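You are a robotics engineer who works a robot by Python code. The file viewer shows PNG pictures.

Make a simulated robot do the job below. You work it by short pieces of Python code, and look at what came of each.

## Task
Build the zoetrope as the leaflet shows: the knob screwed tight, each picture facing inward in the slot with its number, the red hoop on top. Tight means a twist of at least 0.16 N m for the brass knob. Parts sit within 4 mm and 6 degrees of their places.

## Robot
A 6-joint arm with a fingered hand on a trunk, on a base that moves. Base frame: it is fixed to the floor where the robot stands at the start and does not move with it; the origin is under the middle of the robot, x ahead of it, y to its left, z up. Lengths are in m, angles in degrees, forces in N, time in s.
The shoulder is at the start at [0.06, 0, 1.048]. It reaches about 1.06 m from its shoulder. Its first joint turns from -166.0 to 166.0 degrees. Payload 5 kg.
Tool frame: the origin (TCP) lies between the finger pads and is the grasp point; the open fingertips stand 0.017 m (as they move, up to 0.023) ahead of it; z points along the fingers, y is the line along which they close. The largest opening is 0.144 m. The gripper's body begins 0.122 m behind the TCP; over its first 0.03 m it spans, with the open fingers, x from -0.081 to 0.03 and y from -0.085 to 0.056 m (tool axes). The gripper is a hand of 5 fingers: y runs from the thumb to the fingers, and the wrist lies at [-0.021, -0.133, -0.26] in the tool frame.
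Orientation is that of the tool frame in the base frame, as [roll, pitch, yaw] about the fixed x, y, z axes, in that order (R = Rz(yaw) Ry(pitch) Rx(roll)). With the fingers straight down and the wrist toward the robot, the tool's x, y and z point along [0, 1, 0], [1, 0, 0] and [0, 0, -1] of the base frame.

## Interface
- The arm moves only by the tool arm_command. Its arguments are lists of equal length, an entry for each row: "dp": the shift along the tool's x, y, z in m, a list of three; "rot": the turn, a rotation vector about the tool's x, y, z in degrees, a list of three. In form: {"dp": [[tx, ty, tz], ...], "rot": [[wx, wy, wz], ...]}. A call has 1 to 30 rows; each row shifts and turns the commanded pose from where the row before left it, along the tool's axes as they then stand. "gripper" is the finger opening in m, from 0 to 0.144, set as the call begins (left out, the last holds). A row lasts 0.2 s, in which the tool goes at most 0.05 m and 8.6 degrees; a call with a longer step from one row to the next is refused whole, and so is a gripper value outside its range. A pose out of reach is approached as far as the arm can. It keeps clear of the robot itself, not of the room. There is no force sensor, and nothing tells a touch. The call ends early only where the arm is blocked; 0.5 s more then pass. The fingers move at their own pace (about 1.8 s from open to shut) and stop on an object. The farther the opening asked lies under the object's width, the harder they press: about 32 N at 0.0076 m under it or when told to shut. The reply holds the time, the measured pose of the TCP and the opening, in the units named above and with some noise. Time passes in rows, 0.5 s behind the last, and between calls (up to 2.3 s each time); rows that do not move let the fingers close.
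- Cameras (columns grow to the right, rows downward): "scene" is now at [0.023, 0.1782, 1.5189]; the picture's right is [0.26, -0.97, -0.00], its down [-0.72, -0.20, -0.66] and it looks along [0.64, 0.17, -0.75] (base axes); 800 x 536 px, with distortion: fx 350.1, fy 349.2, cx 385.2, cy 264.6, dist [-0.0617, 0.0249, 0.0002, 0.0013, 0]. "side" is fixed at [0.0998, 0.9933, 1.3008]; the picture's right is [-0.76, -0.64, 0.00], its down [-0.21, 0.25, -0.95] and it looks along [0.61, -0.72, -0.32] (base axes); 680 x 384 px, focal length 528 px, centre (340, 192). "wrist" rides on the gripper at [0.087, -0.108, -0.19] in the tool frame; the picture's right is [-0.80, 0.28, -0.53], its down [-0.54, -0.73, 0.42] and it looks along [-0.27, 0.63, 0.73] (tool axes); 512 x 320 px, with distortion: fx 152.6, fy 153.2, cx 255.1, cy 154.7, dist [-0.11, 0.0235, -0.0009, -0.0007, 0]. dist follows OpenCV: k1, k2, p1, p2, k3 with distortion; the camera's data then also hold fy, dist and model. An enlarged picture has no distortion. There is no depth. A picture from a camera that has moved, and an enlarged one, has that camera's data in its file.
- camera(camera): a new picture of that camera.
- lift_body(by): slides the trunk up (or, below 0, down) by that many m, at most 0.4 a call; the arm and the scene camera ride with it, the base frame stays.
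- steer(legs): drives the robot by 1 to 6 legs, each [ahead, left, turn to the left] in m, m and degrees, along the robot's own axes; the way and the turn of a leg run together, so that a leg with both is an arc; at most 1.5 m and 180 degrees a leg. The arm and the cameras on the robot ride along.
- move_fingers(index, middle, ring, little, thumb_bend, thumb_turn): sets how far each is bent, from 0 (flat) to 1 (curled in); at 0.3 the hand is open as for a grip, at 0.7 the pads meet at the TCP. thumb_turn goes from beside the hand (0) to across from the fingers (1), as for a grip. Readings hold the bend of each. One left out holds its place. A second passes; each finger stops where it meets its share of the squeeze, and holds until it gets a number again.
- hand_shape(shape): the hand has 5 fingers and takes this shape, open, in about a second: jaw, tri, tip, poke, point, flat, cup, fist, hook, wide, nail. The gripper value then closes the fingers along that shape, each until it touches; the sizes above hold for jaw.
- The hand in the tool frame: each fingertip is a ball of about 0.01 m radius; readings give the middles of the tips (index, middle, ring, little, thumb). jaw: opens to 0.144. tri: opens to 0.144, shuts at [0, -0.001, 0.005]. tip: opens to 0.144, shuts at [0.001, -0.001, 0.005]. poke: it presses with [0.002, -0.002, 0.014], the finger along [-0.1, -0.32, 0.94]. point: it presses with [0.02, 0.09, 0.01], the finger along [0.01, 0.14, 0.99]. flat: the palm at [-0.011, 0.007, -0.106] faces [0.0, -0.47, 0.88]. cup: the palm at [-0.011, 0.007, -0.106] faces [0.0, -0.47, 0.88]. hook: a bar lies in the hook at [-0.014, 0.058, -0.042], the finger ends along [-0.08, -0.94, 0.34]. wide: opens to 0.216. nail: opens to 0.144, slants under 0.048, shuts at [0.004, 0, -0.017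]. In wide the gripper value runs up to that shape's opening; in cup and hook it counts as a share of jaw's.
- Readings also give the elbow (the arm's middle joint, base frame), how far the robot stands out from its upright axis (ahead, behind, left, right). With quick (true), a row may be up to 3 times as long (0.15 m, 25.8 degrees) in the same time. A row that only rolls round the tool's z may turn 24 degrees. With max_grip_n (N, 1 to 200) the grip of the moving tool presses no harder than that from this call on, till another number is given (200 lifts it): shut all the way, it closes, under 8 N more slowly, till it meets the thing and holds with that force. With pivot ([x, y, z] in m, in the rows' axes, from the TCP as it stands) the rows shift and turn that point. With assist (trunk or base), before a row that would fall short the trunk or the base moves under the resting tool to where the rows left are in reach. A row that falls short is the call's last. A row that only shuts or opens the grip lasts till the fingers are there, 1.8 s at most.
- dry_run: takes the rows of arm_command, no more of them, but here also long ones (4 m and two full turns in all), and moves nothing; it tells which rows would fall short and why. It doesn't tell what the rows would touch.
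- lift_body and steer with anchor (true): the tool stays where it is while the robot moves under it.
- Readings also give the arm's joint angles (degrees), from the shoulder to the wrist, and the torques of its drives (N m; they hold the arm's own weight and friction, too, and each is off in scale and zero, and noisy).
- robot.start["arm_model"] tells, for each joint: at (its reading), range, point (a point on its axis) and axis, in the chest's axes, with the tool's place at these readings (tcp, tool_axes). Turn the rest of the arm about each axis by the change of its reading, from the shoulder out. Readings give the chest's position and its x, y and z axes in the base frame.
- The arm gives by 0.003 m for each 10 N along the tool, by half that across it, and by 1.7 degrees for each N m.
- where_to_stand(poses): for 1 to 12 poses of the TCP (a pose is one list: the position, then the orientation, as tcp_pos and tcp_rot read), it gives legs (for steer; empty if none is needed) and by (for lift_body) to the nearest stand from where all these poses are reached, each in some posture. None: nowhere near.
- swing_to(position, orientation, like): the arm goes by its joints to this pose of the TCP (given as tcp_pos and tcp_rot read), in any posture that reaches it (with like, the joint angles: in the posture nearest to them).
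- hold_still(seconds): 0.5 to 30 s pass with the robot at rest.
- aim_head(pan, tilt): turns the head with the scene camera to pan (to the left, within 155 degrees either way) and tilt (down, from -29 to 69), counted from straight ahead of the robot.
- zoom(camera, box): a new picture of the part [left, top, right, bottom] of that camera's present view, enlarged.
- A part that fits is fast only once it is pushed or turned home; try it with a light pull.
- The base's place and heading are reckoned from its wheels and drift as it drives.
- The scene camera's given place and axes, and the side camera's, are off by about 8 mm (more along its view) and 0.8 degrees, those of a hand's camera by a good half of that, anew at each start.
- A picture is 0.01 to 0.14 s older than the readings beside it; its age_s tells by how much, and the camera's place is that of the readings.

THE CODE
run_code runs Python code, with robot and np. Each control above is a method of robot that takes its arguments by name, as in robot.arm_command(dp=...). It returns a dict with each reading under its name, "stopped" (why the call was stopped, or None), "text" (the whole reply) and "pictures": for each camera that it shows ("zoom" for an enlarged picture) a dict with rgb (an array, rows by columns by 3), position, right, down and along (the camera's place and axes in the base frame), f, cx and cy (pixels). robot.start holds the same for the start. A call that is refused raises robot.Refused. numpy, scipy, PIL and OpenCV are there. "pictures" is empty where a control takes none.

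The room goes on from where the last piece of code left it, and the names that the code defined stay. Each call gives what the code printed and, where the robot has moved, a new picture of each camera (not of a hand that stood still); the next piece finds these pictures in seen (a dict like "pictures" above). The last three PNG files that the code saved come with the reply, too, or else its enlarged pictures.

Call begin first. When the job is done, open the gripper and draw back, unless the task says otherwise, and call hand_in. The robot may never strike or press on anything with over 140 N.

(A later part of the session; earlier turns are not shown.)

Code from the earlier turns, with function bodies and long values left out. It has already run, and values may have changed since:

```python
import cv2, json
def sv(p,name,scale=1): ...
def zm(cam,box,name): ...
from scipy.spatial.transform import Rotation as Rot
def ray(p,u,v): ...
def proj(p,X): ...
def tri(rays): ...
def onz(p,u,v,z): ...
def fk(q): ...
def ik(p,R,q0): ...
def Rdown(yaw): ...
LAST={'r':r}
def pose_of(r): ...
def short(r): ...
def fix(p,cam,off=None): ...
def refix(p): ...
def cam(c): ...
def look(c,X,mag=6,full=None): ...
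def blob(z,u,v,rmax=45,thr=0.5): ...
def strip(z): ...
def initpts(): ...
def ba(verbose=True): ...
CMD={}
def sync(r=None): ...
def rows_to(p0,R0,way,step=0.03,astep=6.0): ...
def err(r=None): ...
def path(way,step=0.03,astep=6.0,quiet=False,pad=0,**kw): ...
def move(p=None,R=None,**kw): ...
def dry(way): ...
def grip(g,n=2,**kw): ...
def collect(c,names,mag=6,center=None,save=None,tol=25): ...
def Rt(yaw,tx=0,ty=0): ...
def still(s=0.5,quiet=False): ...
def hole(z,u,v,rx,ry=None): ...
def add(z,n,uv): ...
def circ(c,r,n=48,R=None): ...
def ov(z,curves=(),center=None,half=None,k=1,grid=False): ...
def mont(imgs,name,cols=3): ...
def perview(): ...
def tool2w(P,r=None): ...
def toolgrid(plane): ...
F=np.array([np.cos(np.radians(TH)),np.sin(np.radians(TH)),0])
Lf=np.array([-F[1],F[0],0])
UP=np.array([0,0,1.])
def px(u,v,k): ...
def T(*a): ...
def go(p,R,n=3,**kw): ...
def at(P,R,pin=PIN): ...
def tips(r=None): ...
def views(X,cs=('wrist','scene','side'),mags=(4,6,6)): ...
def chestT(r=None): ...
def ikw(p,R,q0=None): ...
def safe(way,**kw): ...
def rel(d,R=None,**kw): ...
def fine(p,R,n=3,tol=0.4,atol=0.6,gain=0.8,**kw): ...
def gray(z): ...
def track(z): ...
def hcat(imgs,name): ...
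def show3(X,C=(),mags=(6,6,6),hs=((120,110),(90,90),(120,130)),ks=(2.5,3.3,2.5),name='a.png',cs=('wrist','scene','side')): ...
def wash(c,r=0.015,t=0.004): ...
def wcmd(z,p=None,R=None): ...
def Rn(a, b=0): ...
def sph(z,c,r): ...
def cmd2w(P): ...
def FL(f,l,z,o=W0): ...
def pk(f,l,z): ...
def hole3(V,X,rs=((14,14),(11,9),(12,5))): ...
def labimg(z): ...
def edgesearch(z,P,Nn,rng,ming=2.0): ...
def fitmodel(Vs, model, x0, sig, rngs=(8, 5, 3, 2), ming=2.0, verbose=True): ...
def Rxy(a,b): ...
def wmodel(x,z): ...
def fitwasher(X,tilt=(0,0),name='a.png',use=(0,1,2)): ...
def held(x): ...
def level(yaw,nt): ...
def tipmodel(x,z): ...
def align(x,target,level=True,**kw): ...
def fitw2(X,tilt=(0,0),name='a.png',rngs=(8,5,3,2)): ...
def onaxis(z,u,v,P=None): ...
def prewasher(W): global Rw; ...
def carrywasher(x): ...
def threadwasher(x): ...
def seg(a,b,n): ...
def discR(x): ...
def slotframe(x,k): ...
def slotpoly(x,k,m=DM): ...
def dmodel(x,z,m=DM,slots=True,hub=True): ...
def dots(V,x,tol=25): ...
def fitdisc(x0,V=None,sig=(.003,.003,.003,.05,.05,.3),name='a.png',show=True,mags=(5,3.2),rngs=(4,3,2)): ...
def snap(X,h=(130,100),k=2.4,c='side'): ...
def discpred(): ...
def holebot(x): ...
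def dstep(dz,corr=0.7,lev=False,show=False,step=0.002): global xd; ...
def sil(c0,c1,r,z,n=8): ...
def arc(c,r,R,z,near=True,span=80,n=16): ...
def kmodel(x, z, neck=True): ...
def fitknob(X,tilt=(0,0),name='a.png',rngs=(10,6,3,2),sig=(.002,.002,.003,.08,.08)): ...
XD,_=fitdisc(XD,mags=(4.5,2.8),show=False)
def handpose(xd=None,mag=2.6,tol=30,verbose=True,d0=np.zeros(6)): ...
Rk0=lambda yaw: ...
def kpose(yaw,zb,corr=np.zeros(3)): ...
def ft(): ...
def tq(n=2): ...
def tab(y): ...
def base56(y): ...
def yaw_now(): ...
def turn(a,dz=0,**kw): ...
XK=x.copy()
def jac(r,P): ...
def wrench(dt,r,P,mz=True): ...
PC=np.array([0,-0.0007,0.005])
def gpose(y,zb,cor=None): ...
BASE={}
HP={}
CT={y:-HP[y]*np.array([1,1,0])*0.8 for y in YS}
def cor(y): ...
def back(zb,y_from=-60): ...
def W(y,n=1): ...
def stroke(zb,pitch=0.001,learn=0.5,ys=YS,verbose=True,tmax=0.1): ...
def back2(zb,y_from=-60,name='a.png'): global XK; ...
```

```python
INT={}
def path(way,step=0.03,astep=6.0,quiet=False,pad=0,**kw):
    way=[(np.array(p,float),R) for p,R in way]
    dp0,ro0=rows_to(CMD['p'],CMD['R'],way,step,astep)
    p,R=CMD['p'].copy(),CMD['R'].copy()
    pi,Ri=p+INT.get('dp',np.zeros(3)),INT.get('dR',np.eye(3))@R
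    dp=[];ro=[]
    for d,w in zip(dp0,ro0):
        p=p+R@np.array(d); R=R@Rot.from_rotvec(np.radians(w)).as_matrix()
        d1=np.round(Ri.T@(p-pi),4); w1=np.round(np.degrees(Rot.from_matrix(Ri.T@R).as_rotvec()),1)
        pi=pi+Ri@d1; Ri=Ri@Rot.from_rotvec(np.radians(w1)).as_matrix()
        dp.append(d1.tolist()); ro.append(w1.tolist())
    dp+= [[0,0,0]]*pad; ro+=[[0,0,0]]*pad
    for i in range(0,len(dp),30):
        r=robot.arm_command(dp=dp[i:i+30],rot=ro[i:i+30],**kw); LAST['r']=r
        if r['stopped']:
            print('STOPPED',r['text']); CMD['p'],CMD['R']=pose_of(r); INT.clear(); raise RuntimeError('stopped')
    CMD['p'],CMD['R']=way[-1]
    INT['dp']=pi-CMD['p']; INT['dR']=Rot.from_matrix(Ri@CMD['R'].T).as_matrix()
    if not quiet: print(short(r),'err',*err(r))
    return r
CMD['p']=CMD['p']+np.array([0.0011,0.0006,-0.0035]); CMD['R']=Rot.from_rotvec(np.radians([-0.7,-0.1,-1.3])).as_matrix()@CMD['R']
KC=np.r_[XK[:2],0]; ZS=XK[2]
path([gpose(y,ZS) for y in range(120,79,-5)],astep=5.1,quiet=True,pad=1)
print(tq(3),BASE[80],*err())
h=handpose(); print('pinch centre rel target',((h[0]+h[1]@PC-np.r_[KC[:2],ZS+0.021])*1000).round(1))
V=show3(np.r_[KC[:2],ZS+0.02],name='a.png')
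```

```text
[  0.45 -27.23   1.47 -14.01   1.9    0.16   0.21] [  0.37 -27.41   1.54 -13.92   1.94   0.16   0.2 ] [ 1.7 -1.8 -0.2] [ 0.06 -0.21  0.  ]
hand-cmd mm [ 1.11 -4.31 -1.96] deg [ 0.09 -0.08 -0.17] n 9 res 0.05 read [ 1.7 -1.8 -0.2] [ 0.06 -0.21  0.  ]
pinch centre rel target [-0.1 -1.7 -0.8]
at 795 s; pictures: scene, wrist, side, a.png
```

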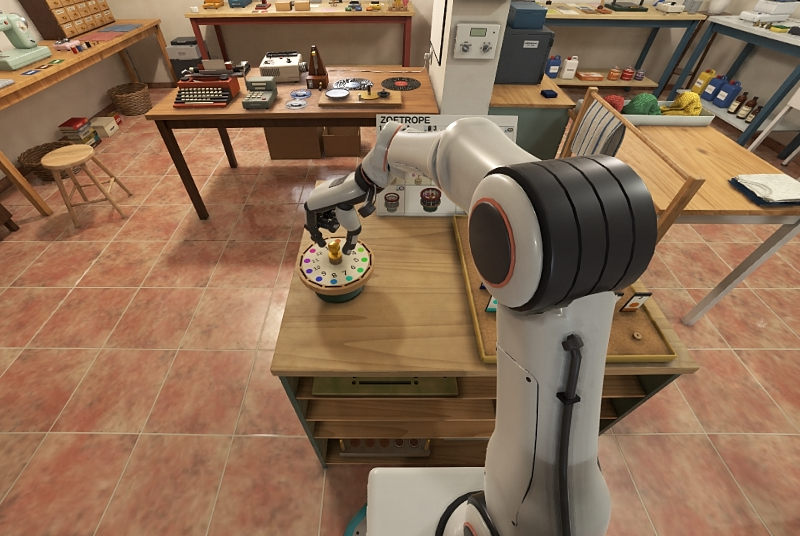

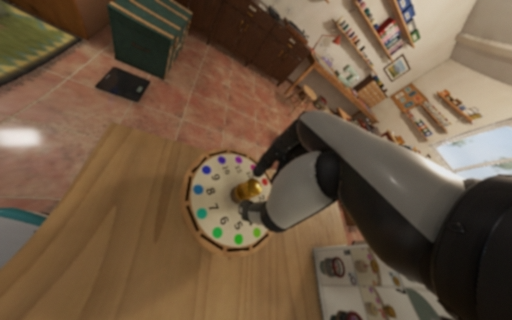

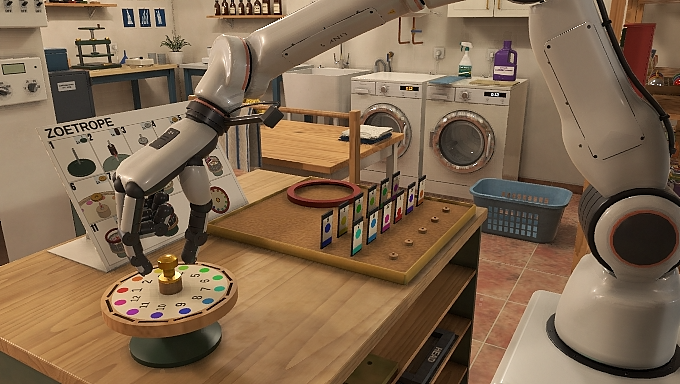

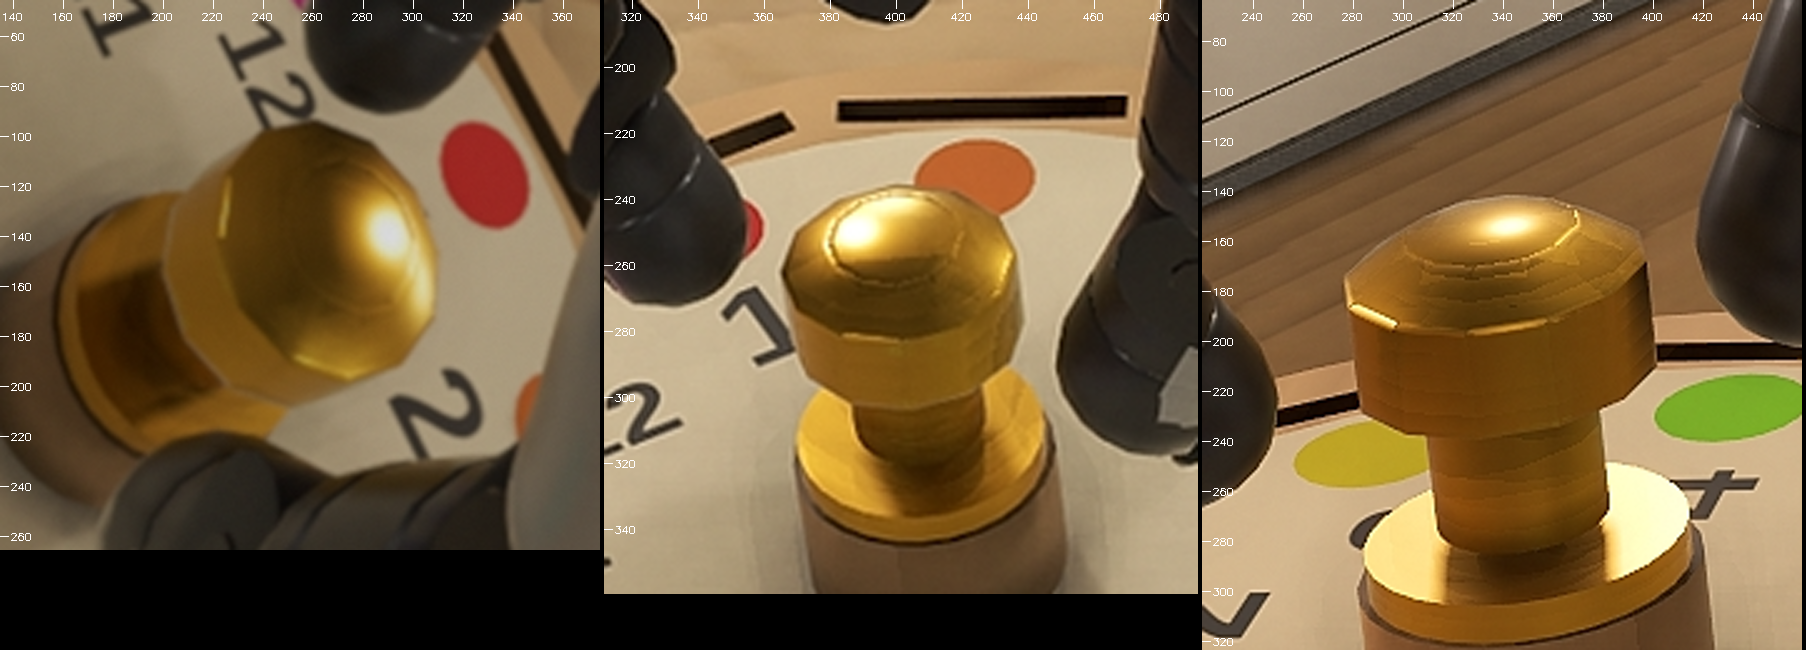

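```python
c2=lambda y: np.array([0.0001,0.0011,0.0004])
path([gpose(y,ZS,c2) for y in (85,90)],astep=5.1,quiet=True)
path([gpose(y,ZS,c2) for y in (85,80)],astep=5.1,quiet=True)
B2={}
for y in range(80,39,-5):
    if y<80: path([gpose(y,ZS,c2)],astep=5.1,quiet=True)
    B2[y]=tq(5); print(y,B2[y])
path([gpose(y,ZS,c2) for y in range(45,91,5)],astep=8,quiet=True)
path([gpose(y,ZS,c2) for y in (85,80)],astep=5.1,quiet=True)
def W2(y,n=4):
    t=tq(n); return wrench(t-B2[y],LAST['r'],CMD['p']+CMD['R']@PC),(t-B2[y]).round(2)
print('open',*[a.round(2) for a in W2(80)])
grip(0.0,n=3,max_grip_n=12)
print('shut',*[a.round(2) for a in W2(80)])
imgs=[]
def snap():
    X=np.r_[KC[:2],ZS+0.012]; z=look('scene',X,6); imgs.append(ov(z,(),X,(90,80),2.5))
snap()
for y in range(75,39,-5):
    path([gpose(y,ZS,c2)],astep=2.6,quiet=True)
    w,dt=W2(y); print(y,w.round(2),dt,LAST['r']['finger_gap'],err()[1]); snap()
    if abs(w[3])>0.24 or np.linalg.norm(w[:2])>5: break
mont(imgs,'a.png',4)
```

```text
80 [  0.48 -27.42   1.46 -13.95   1.92   0.13   0.19]
75 [  0.35 -26.87   1.5  -13.98   1.79  -0.04   0.21]
70 [  0.37 -26.37   1.42 -14.19   1.63  -0.31   0.19]
65 [  0.43 -26.05   1.48 -14.27   1.45  -0.61   0.19]
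60 [  0.39 -25.42   1.57 -14.31   1.22  -0.9    0.2 ]
55 [  0.35 -25.16   1.51 -14.54   1.01  -1.22   0.21]
50 [  0.33 -24.8    1.55 -14.66   0.78  -1.58   0.19]
45 [  0.29 -24.67   1.46 -14.63   0.52  -1.93   0.19]
40 [  0.31 -24.33   1.37 -14.71   0.29  -2.19   0.2 ]
open [-0.14 -0.08  0.06 -0.  ] [-0.06 -0.05  0.   -0.01 -0.02  0.03  0.01]
grip 0.0209 [0.0014, 0.0194, 0.006] [0.0, -0.0244, 0.0037] [0.64, 0.97, 0.99, 1.0, 0.63, 1.0] err [ 1.1 -2.4 -1.4] [-0.31 -0.05  0.1 ]
shut [ 0.35  0.55  0.29 -0.02] [-0.16 -0.32 -0.02 -0.33  0.14 -0.06  0.02]
75 [ 2.08  1.23  4.12 -0.11] [ 0.38 -2.75 -0.08 -2.73  0.73 -0.41  0.08] 0.0205 [-0.17  0.15  0.3 ]
70 [ 1.86  0.59  2.38 -0.18] [ 0.56 -1.75  0.13 -1.85  0.37 -0.49  0.11] 0.0205 [-0.29 -0.22  0.6 ]
65 [-1.99  0.51  2.5  -0.22] [-0.79 -1.3  -0.1  -0.68  0.51  0.53  0.31] 0.0191 [0.04 0.09 0.4 ]
60 [ 0.06  0.33  2.83 -0.24] [ 0.16 -1.91 -0.09 -1.33  0.45 -0.1   0.23] 0.0205 [-0.   0.   0.5]
55 [-3.06  4.36  3.1  -0.2 ] [-3.12 -2.01 -0.09 -1.23  1.26  0.85  0.5 ] 0.0206 [-0.25 -0.19  0.1 ]
at 849 s; pictures: scene, wrist, side, a.png
```

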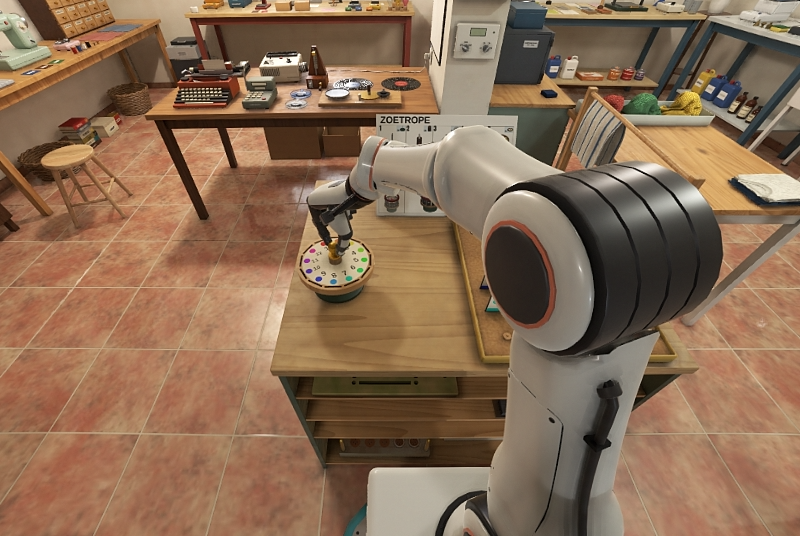

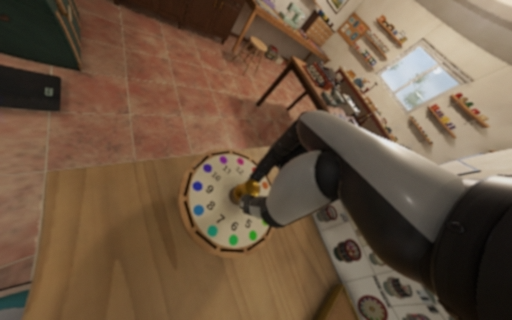

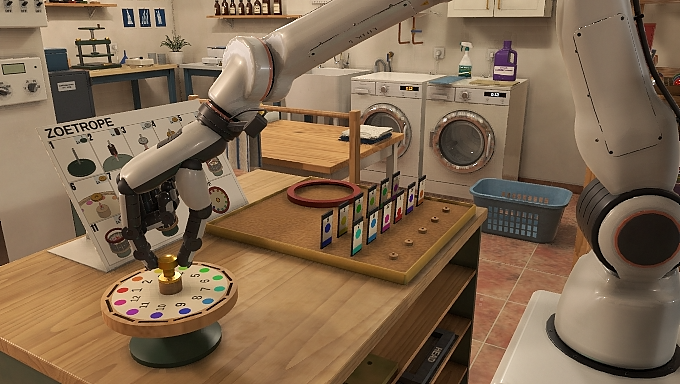

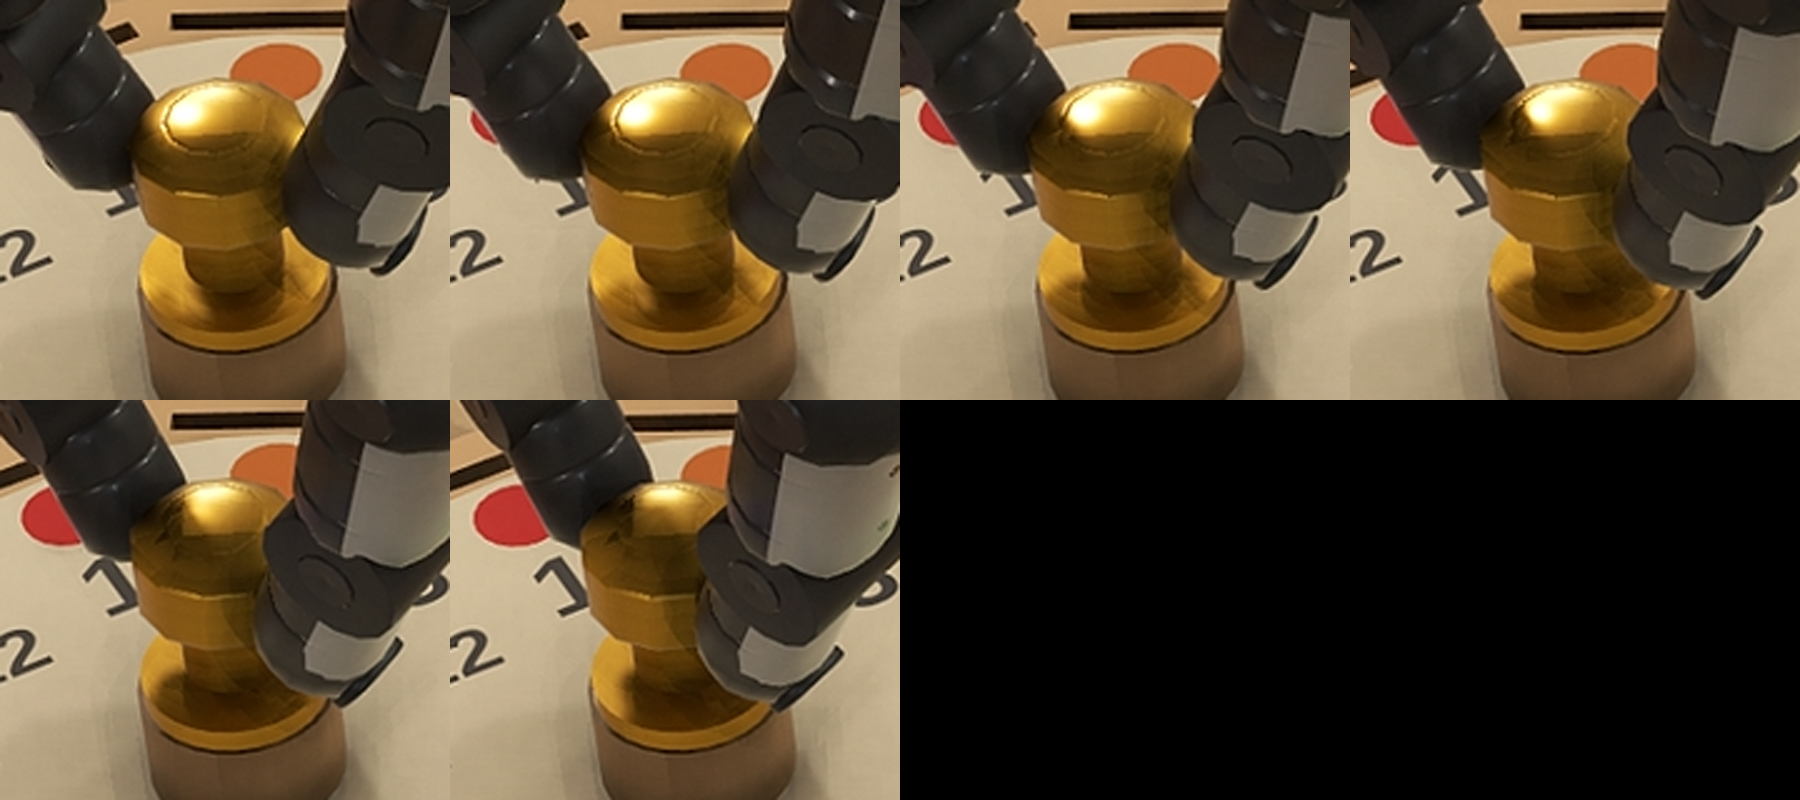

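```python
grip(0.042,n=3)
path([gpose(y,ZS,c2) for y in range(60,91,5)],astep=8,quiet=True)
path([gpose(y,ZS,c2) for y in (85,80)],astep=5.1,quiet=True,pad=1)
def polyring(c,r,ph,z,front=True,n=8):
    L=[]; o=np.array(z['position'])
    for k in range(12):
        a0=ph+k*np.pi/6; a1=a0+np.pi/6; am=(a0+a1)/2
        nv=np.array([np.cos(am),np.sin(am),0]); v=o-c; v[2]=0; v/=np.linalg.norm(v)
        if (nv@v>0.3) if front else (nv@v<-0.3):
            A=c+r*np.array([np.cos(a0),np.sin(a0),0]);B=c+r*np.array([np.cos(a1),np.sin(a1),0])
            L.append(A+(B-A)*np.linspace(0.05,0.95,n)[:,None])
    return L
def kphase(V,x):
    best=[]
    for ph in np.radians(np.arange(0,30,1.0)):
        sc=0
        for z in V:
            g=cv2.GaussianBlur(np.array(z['rgb']).astype('float32'),(0,0),0.8)
            gx=cv2.Sobel(g,cv2.CV_32F,1,0);gy=cv2.Sobel(g,cv2.CV_32F,0,1); m=np.sqrt((gx**2+gy**2).sum(2)); m=np.sqrt(m)
            Ls=polyring(x[:3]+[0,0,0.0157],0.0139,ph,z)
            P=proj(z,np.concatenate(Ls)); b=0
            for dx in np.arange(-1.5,1.6,0.5):
                for dy in np.arange(-2.5,2.6,0.5):
                    b=max(b,cv2.remap(m,(P[:,0]+dx).astype('float32')[None],(P[:,1]+dy).astype('float32')[None],cv2.INTER_LINEAR).mean())
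            sc+=b
        best.append(sc)
    best=np.array(best); c=(best-best.mean())@np.exp(1j*np.arange(30)/30*2*np.pi)
    return np.degrees(np.angle(c))/12%30,best
XK,V=fitknob(XK[:3],XK[3:],name=None,rngs=(4,3,2))
ph,b=kphase(V,XK); print(ph,b.round(1))
hcat([ov(z,[(c,1) for c in polyring(XK[:3]+[0,0,0.0157],0.0139,np.radians(ph),z)],XK[:3]+[0,0,0.012],h,k,True) for z,h,k in zip(V,((70,70),(100,110)),(5.5,3.5))],'a.png')
xd,_=fitdisc(XD,mags=(4.5,2.8),show=False)
```

```text
grip 0.0403 [-0.0001, 0.0318, 0.0063] [-0.0002, -0.0322, 0.0046] [0.57, 0.93, 0.95, 0.96, 0.59, 1.0] err [ 2.2 -3.3  0.6] [-0.14 -0.02  0.1 ]
knob rel tip [  0.58   0.28 -11.9 ] tilt [ 0.2 -2.3]
7.085990230892441 [28.5 28.8 29.  29.9 30.  30.1 30.2 30.2 30.  29.8 29.8 29.6 29.5 29.3
 29.2 29.1 29.  28.8 28.9 27.9 28.1 28.2 28.4 28.4 29.3 29.5 29.4 29.6
 28.1 28.3]
dots 20 res 0.19
disc [0.724  0.6404 0.926 ] rel tip [ -0.17   0.1  -35.14] tilt,angle [-0.13  0.32 41.88]
at 854 s; pictures: scene, wrist, side, a.png
```

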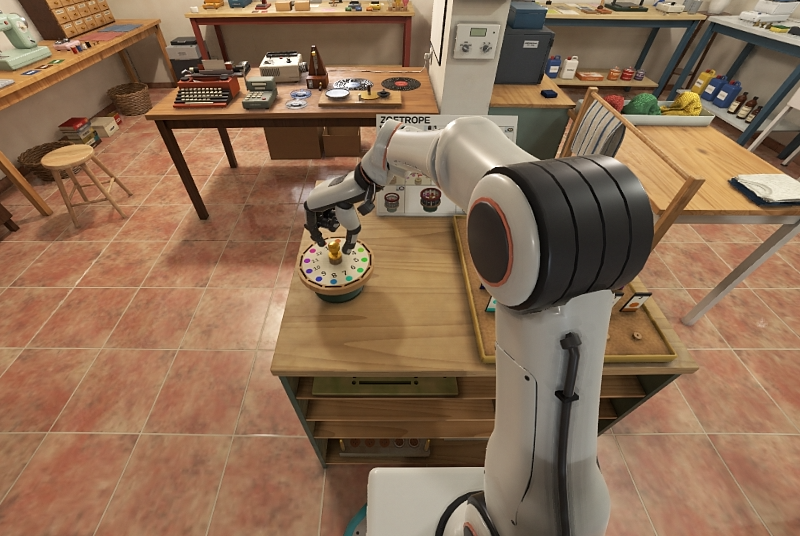

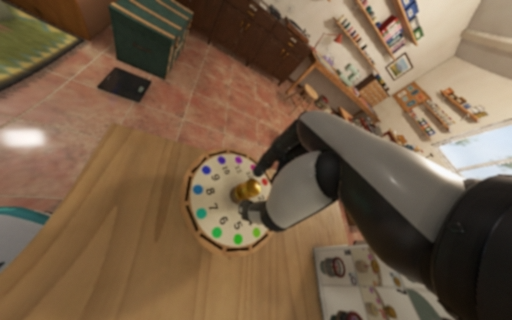

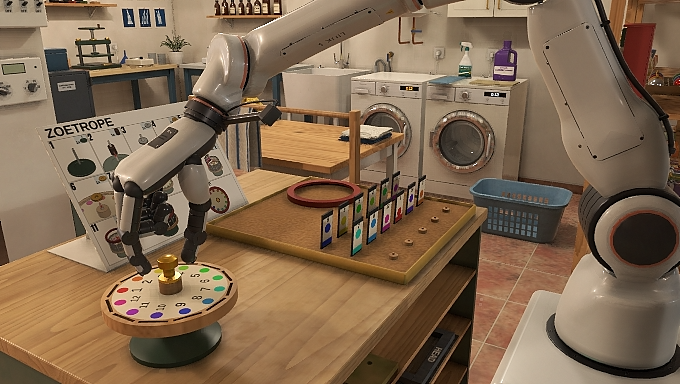

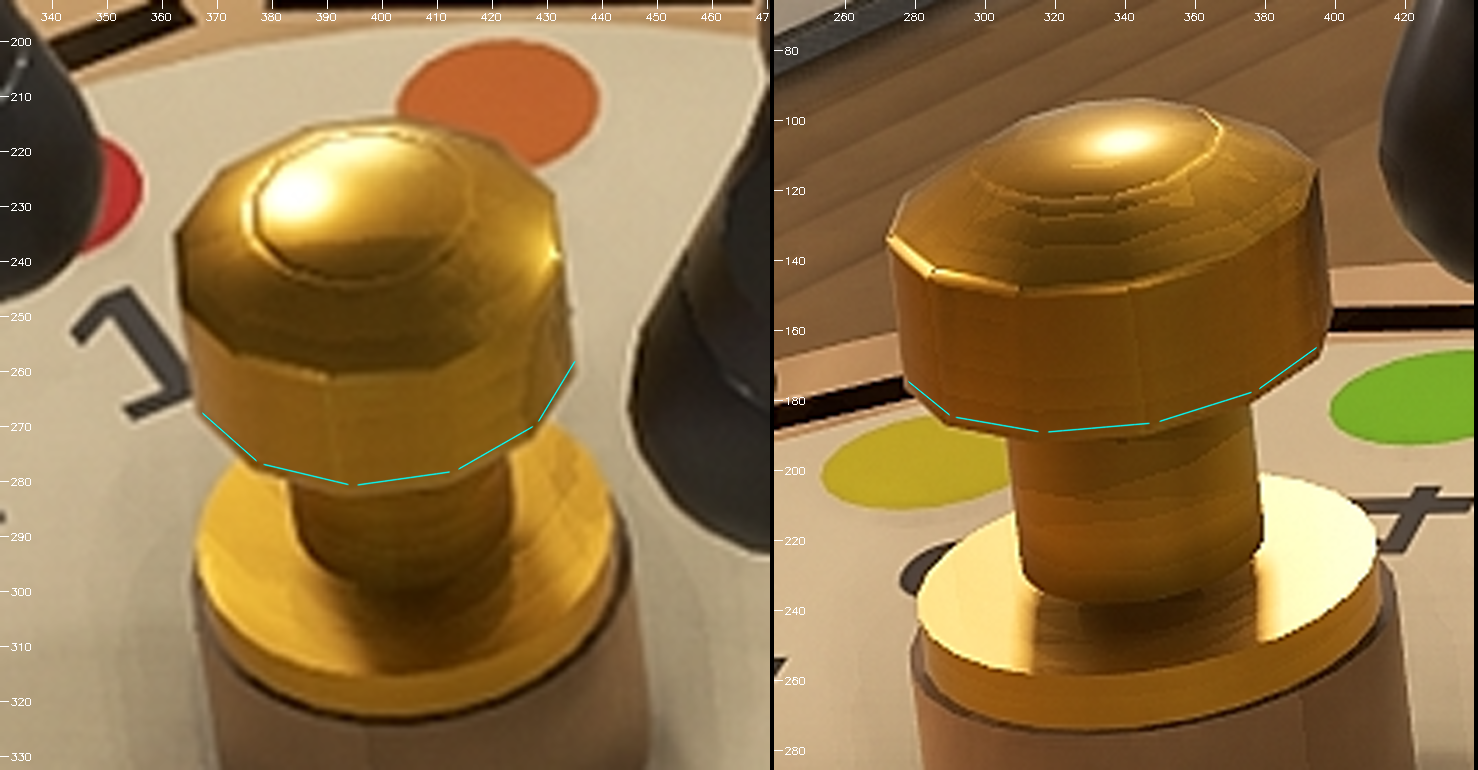

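```python
print('open',*[a.round(2) for a in W2(80)])
grip(0.0,n=3,max_grip_n=15)
print('shut',*[a.round(2) for a in W2(80)])
imgs=[]; snap(); off=np.zeros(3)
for y in range(75,49,-5):
    p,R=gpose(y,ZS,c2); path([(p+off,R)],astep=2.6,quiet=True)
    w,dt=W2(y); print(y,w.round(2),dt,LAST['r']['finger_gap'],err()[1]); snap()
    off=off-np.clip(w[:3]/np.array([10000,10000,5000]),-0.0007,0.0007)
    if abs(w[3])>0.27 or np.linalg.norm(w[:2])>6: break
mont(imgs,'b.png',4)
grip(0.042,n=3)
path([gpose(v,ZS,c2) for v in range(y+5,91,5)],astep=8,quiet=True)
path([gpose(v,ZS,c2) for v in (85,80)],astep=5.1,quiet=True,pad=1)
XK,V=fitknob(XK[:3],XK[3:],name=None,rngs=(4,3,2))
ph,b=kphase(V,XK); print(ph,b.round(1))
hcat([ov(z,[(c,1) for c in polyring(XK[:3]+[0,0,0.0157],0.0139,np.radians(ph),z)],XK[:3]+[0,0,0.012],h,k,True) for z,h,k in zip(V,((70,70),(100,110)),(5.5,3.5))],'a.png')
xd,_=fitdisc(XD,mags=(4.5,2.8),show=False)
```

```text
open [-0.09  0.05 -0.13 -0.02] [-0.08  0.12  0.07  0.02 -0.01  0.02  0.02]
grip 0.021 [0.0011, 0.0206, 0.0067] [-0.0005, -0.0233, 0.0034] [0.64, 0.97, 0.99, 1.0, 0.63, 1.0] err [ 1.5 -2.6 -1.3] [-0.49  0.09  0.1 ]
shut [-0.62 -0.82  0.45 -0.  ] [ 0.13 -0.14  0.02  0.05 -0.12  0.13  0.02]
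75 [-0.33  0.26 -0.27 -0.07] [-0.07  0.28 -0.02  0.26  0.1   0.1   0.07] 0.0207 [-0.32 -0.02 -0.  ]
70 [-1.49  1.35  1.61 -0.18] [-1.03 -0.72  0.04 -0.57  0.57  0.49  0.27] 0.02 [-0.32 -0.31  0.5 ]
65 [-0.5   3.34  1.47 -0.27] [-1.56 -1.   -0.05 -1.09  0.94  0.3   0.37] 0.0203 [-0.18  0.08  0.7 ]
60 [ 0.54 -0.53 -0.82 -0.27] [ 0.67  0.23 -0.16  0.42 -0.08 -0.21  0.16] 0.0206 [-0.17  0.1   0.6 ]
grip 0.0431 [0.0006, 0.0317, 0.0055] [-0.0002, -0.0324, 0.004] [0.57, 0.93, 0.95, 0.96, 0.59, 1.0] err [ 0.8 -3.5 -0.5] [-0.19 -0.12  0.2 ]
knob rel tip [  0.59   0.34 -11.88] tilt [ 0.6 -2.3]
2.7329599961544244 [28.6 28.8 29.  29.7 29.7 29.6 29.5 29.4 29.2 29.  29.  28.8 28.7 28.7
 28.6 28.5 28.6 28.6 28.7 27.8 28.1 28.2 28.4 28.7 29.5 29.7 29.8 29.9
 28.3 28.5]
dots 20 res 0.17
disc [0.724  0.6404 0.926 ] rel tip [ -0.18   0.13 -35.12] tilt,angle [-0.14  0.34 41.82]
at 876 s; pictures: scene, wrist, side, b.png, a.png
```

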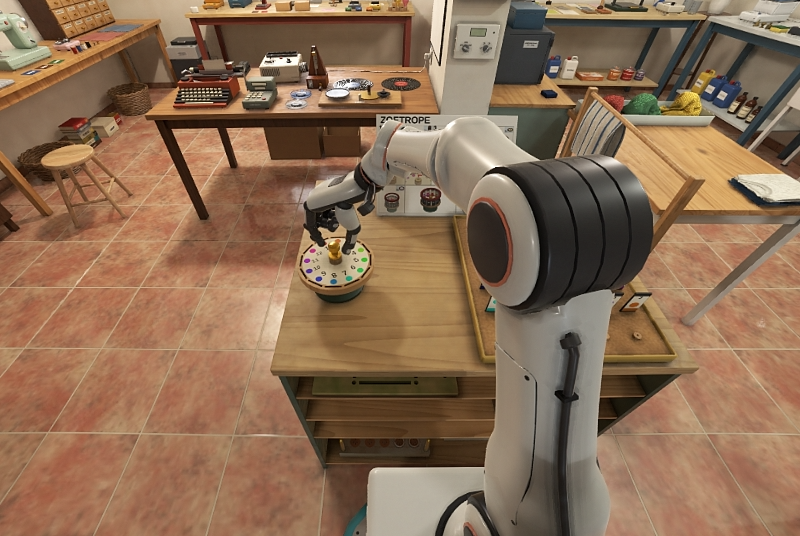

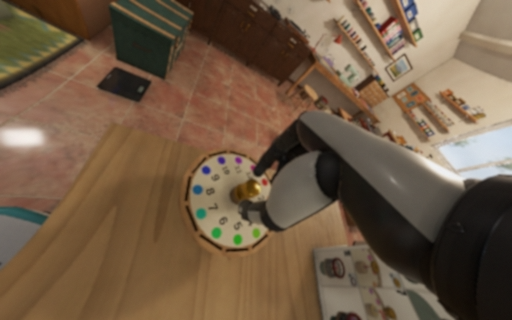

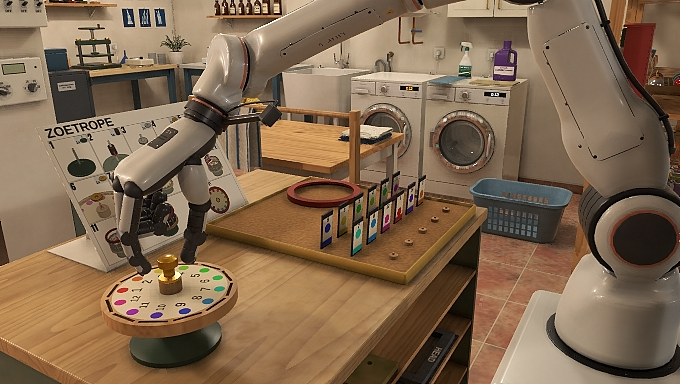

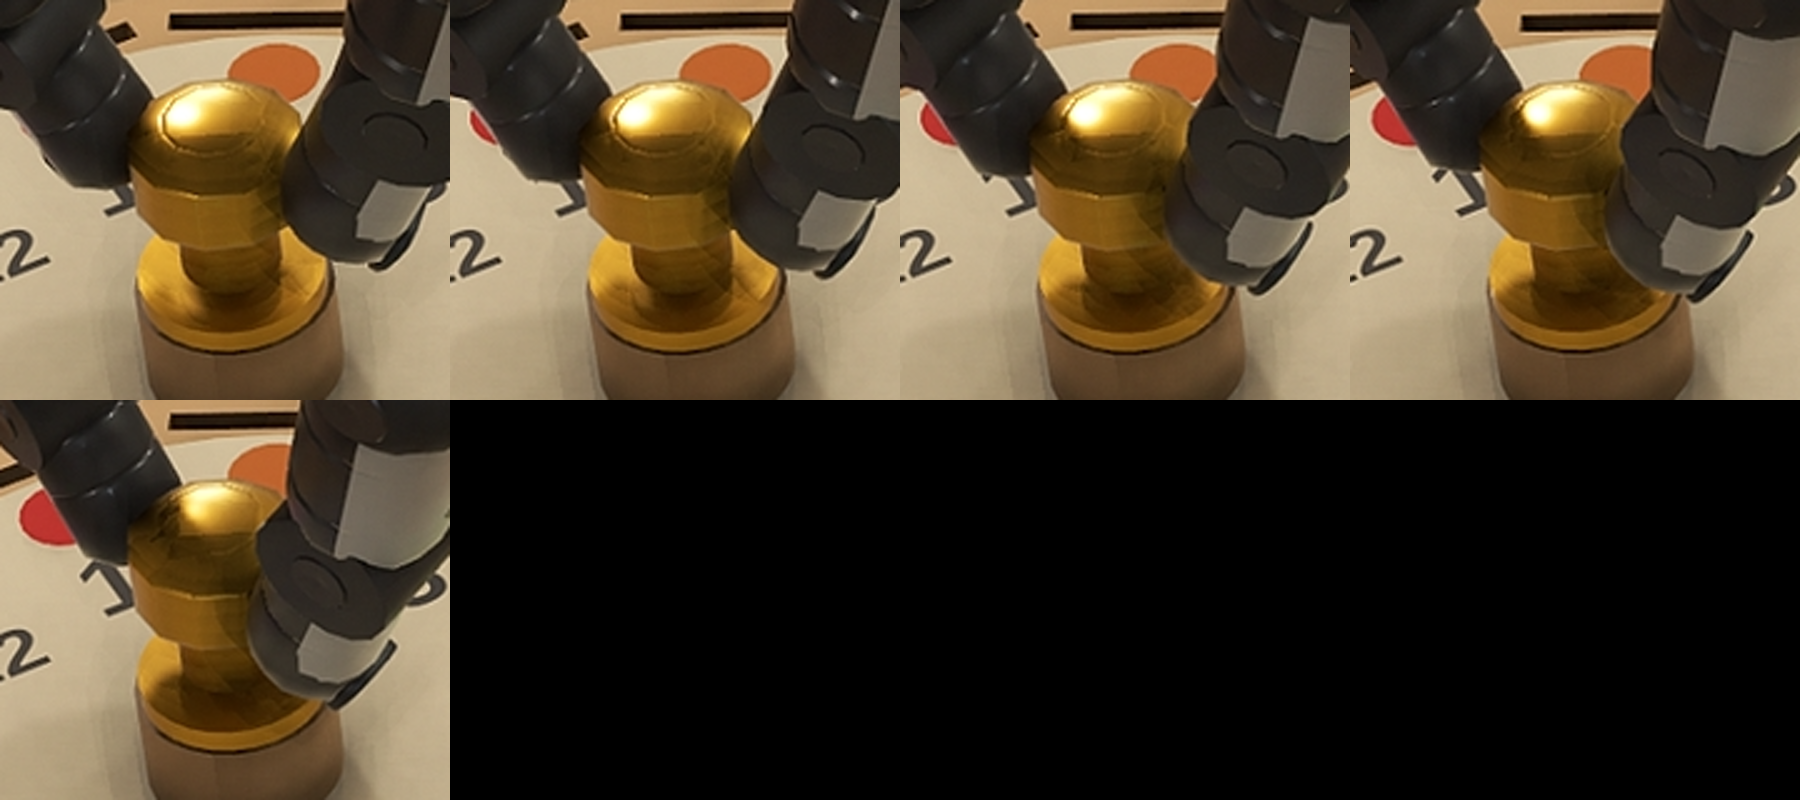

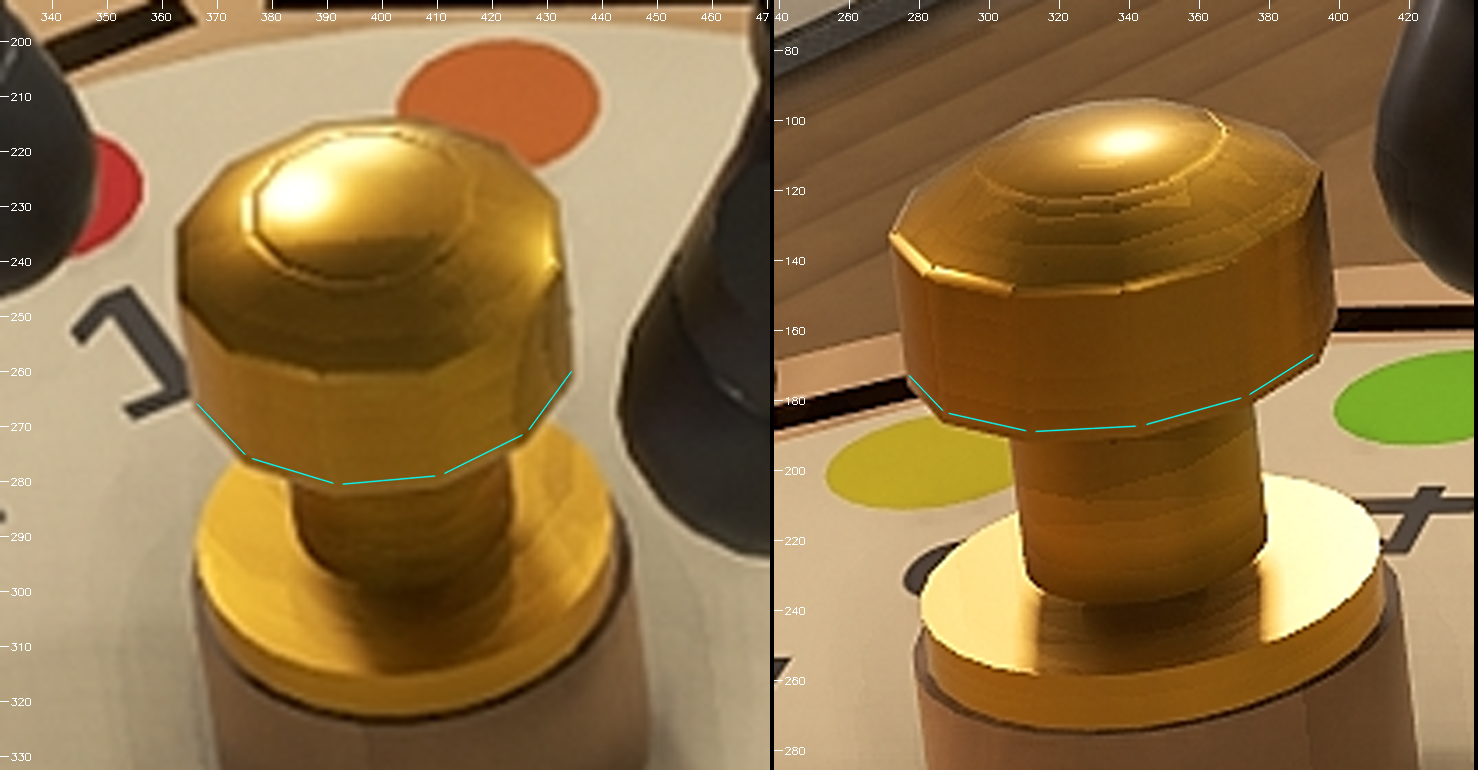

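```python
XD=xd.copy()
rel([0,0,0.12],step=0.02)
safe([(CMD['p']+[0,0,0.0],Rt(0)),(CMD['p']+np.array([-0.02,0.08,0.03]),Rt(-30))],quiet=True,pad=2)
def FL(f,l,z): return F*f+Lf*l+UP*z
z1=look('scene',FL(0.755,-0.033,0.9),4); z2=look('side',FL(0.755,-0.033,0.9),4.5)
sv(z1,'a.png',2); sv(z2,'b.png',2)
z3=robot.zoom(camera='scene',box=[372,110,528,218])['pictures']['zoom']; sv(z3,'c.png',2)
```

```text
at 882 s; pictures: scene, wrist, side, a.png, b.png, c.png
```

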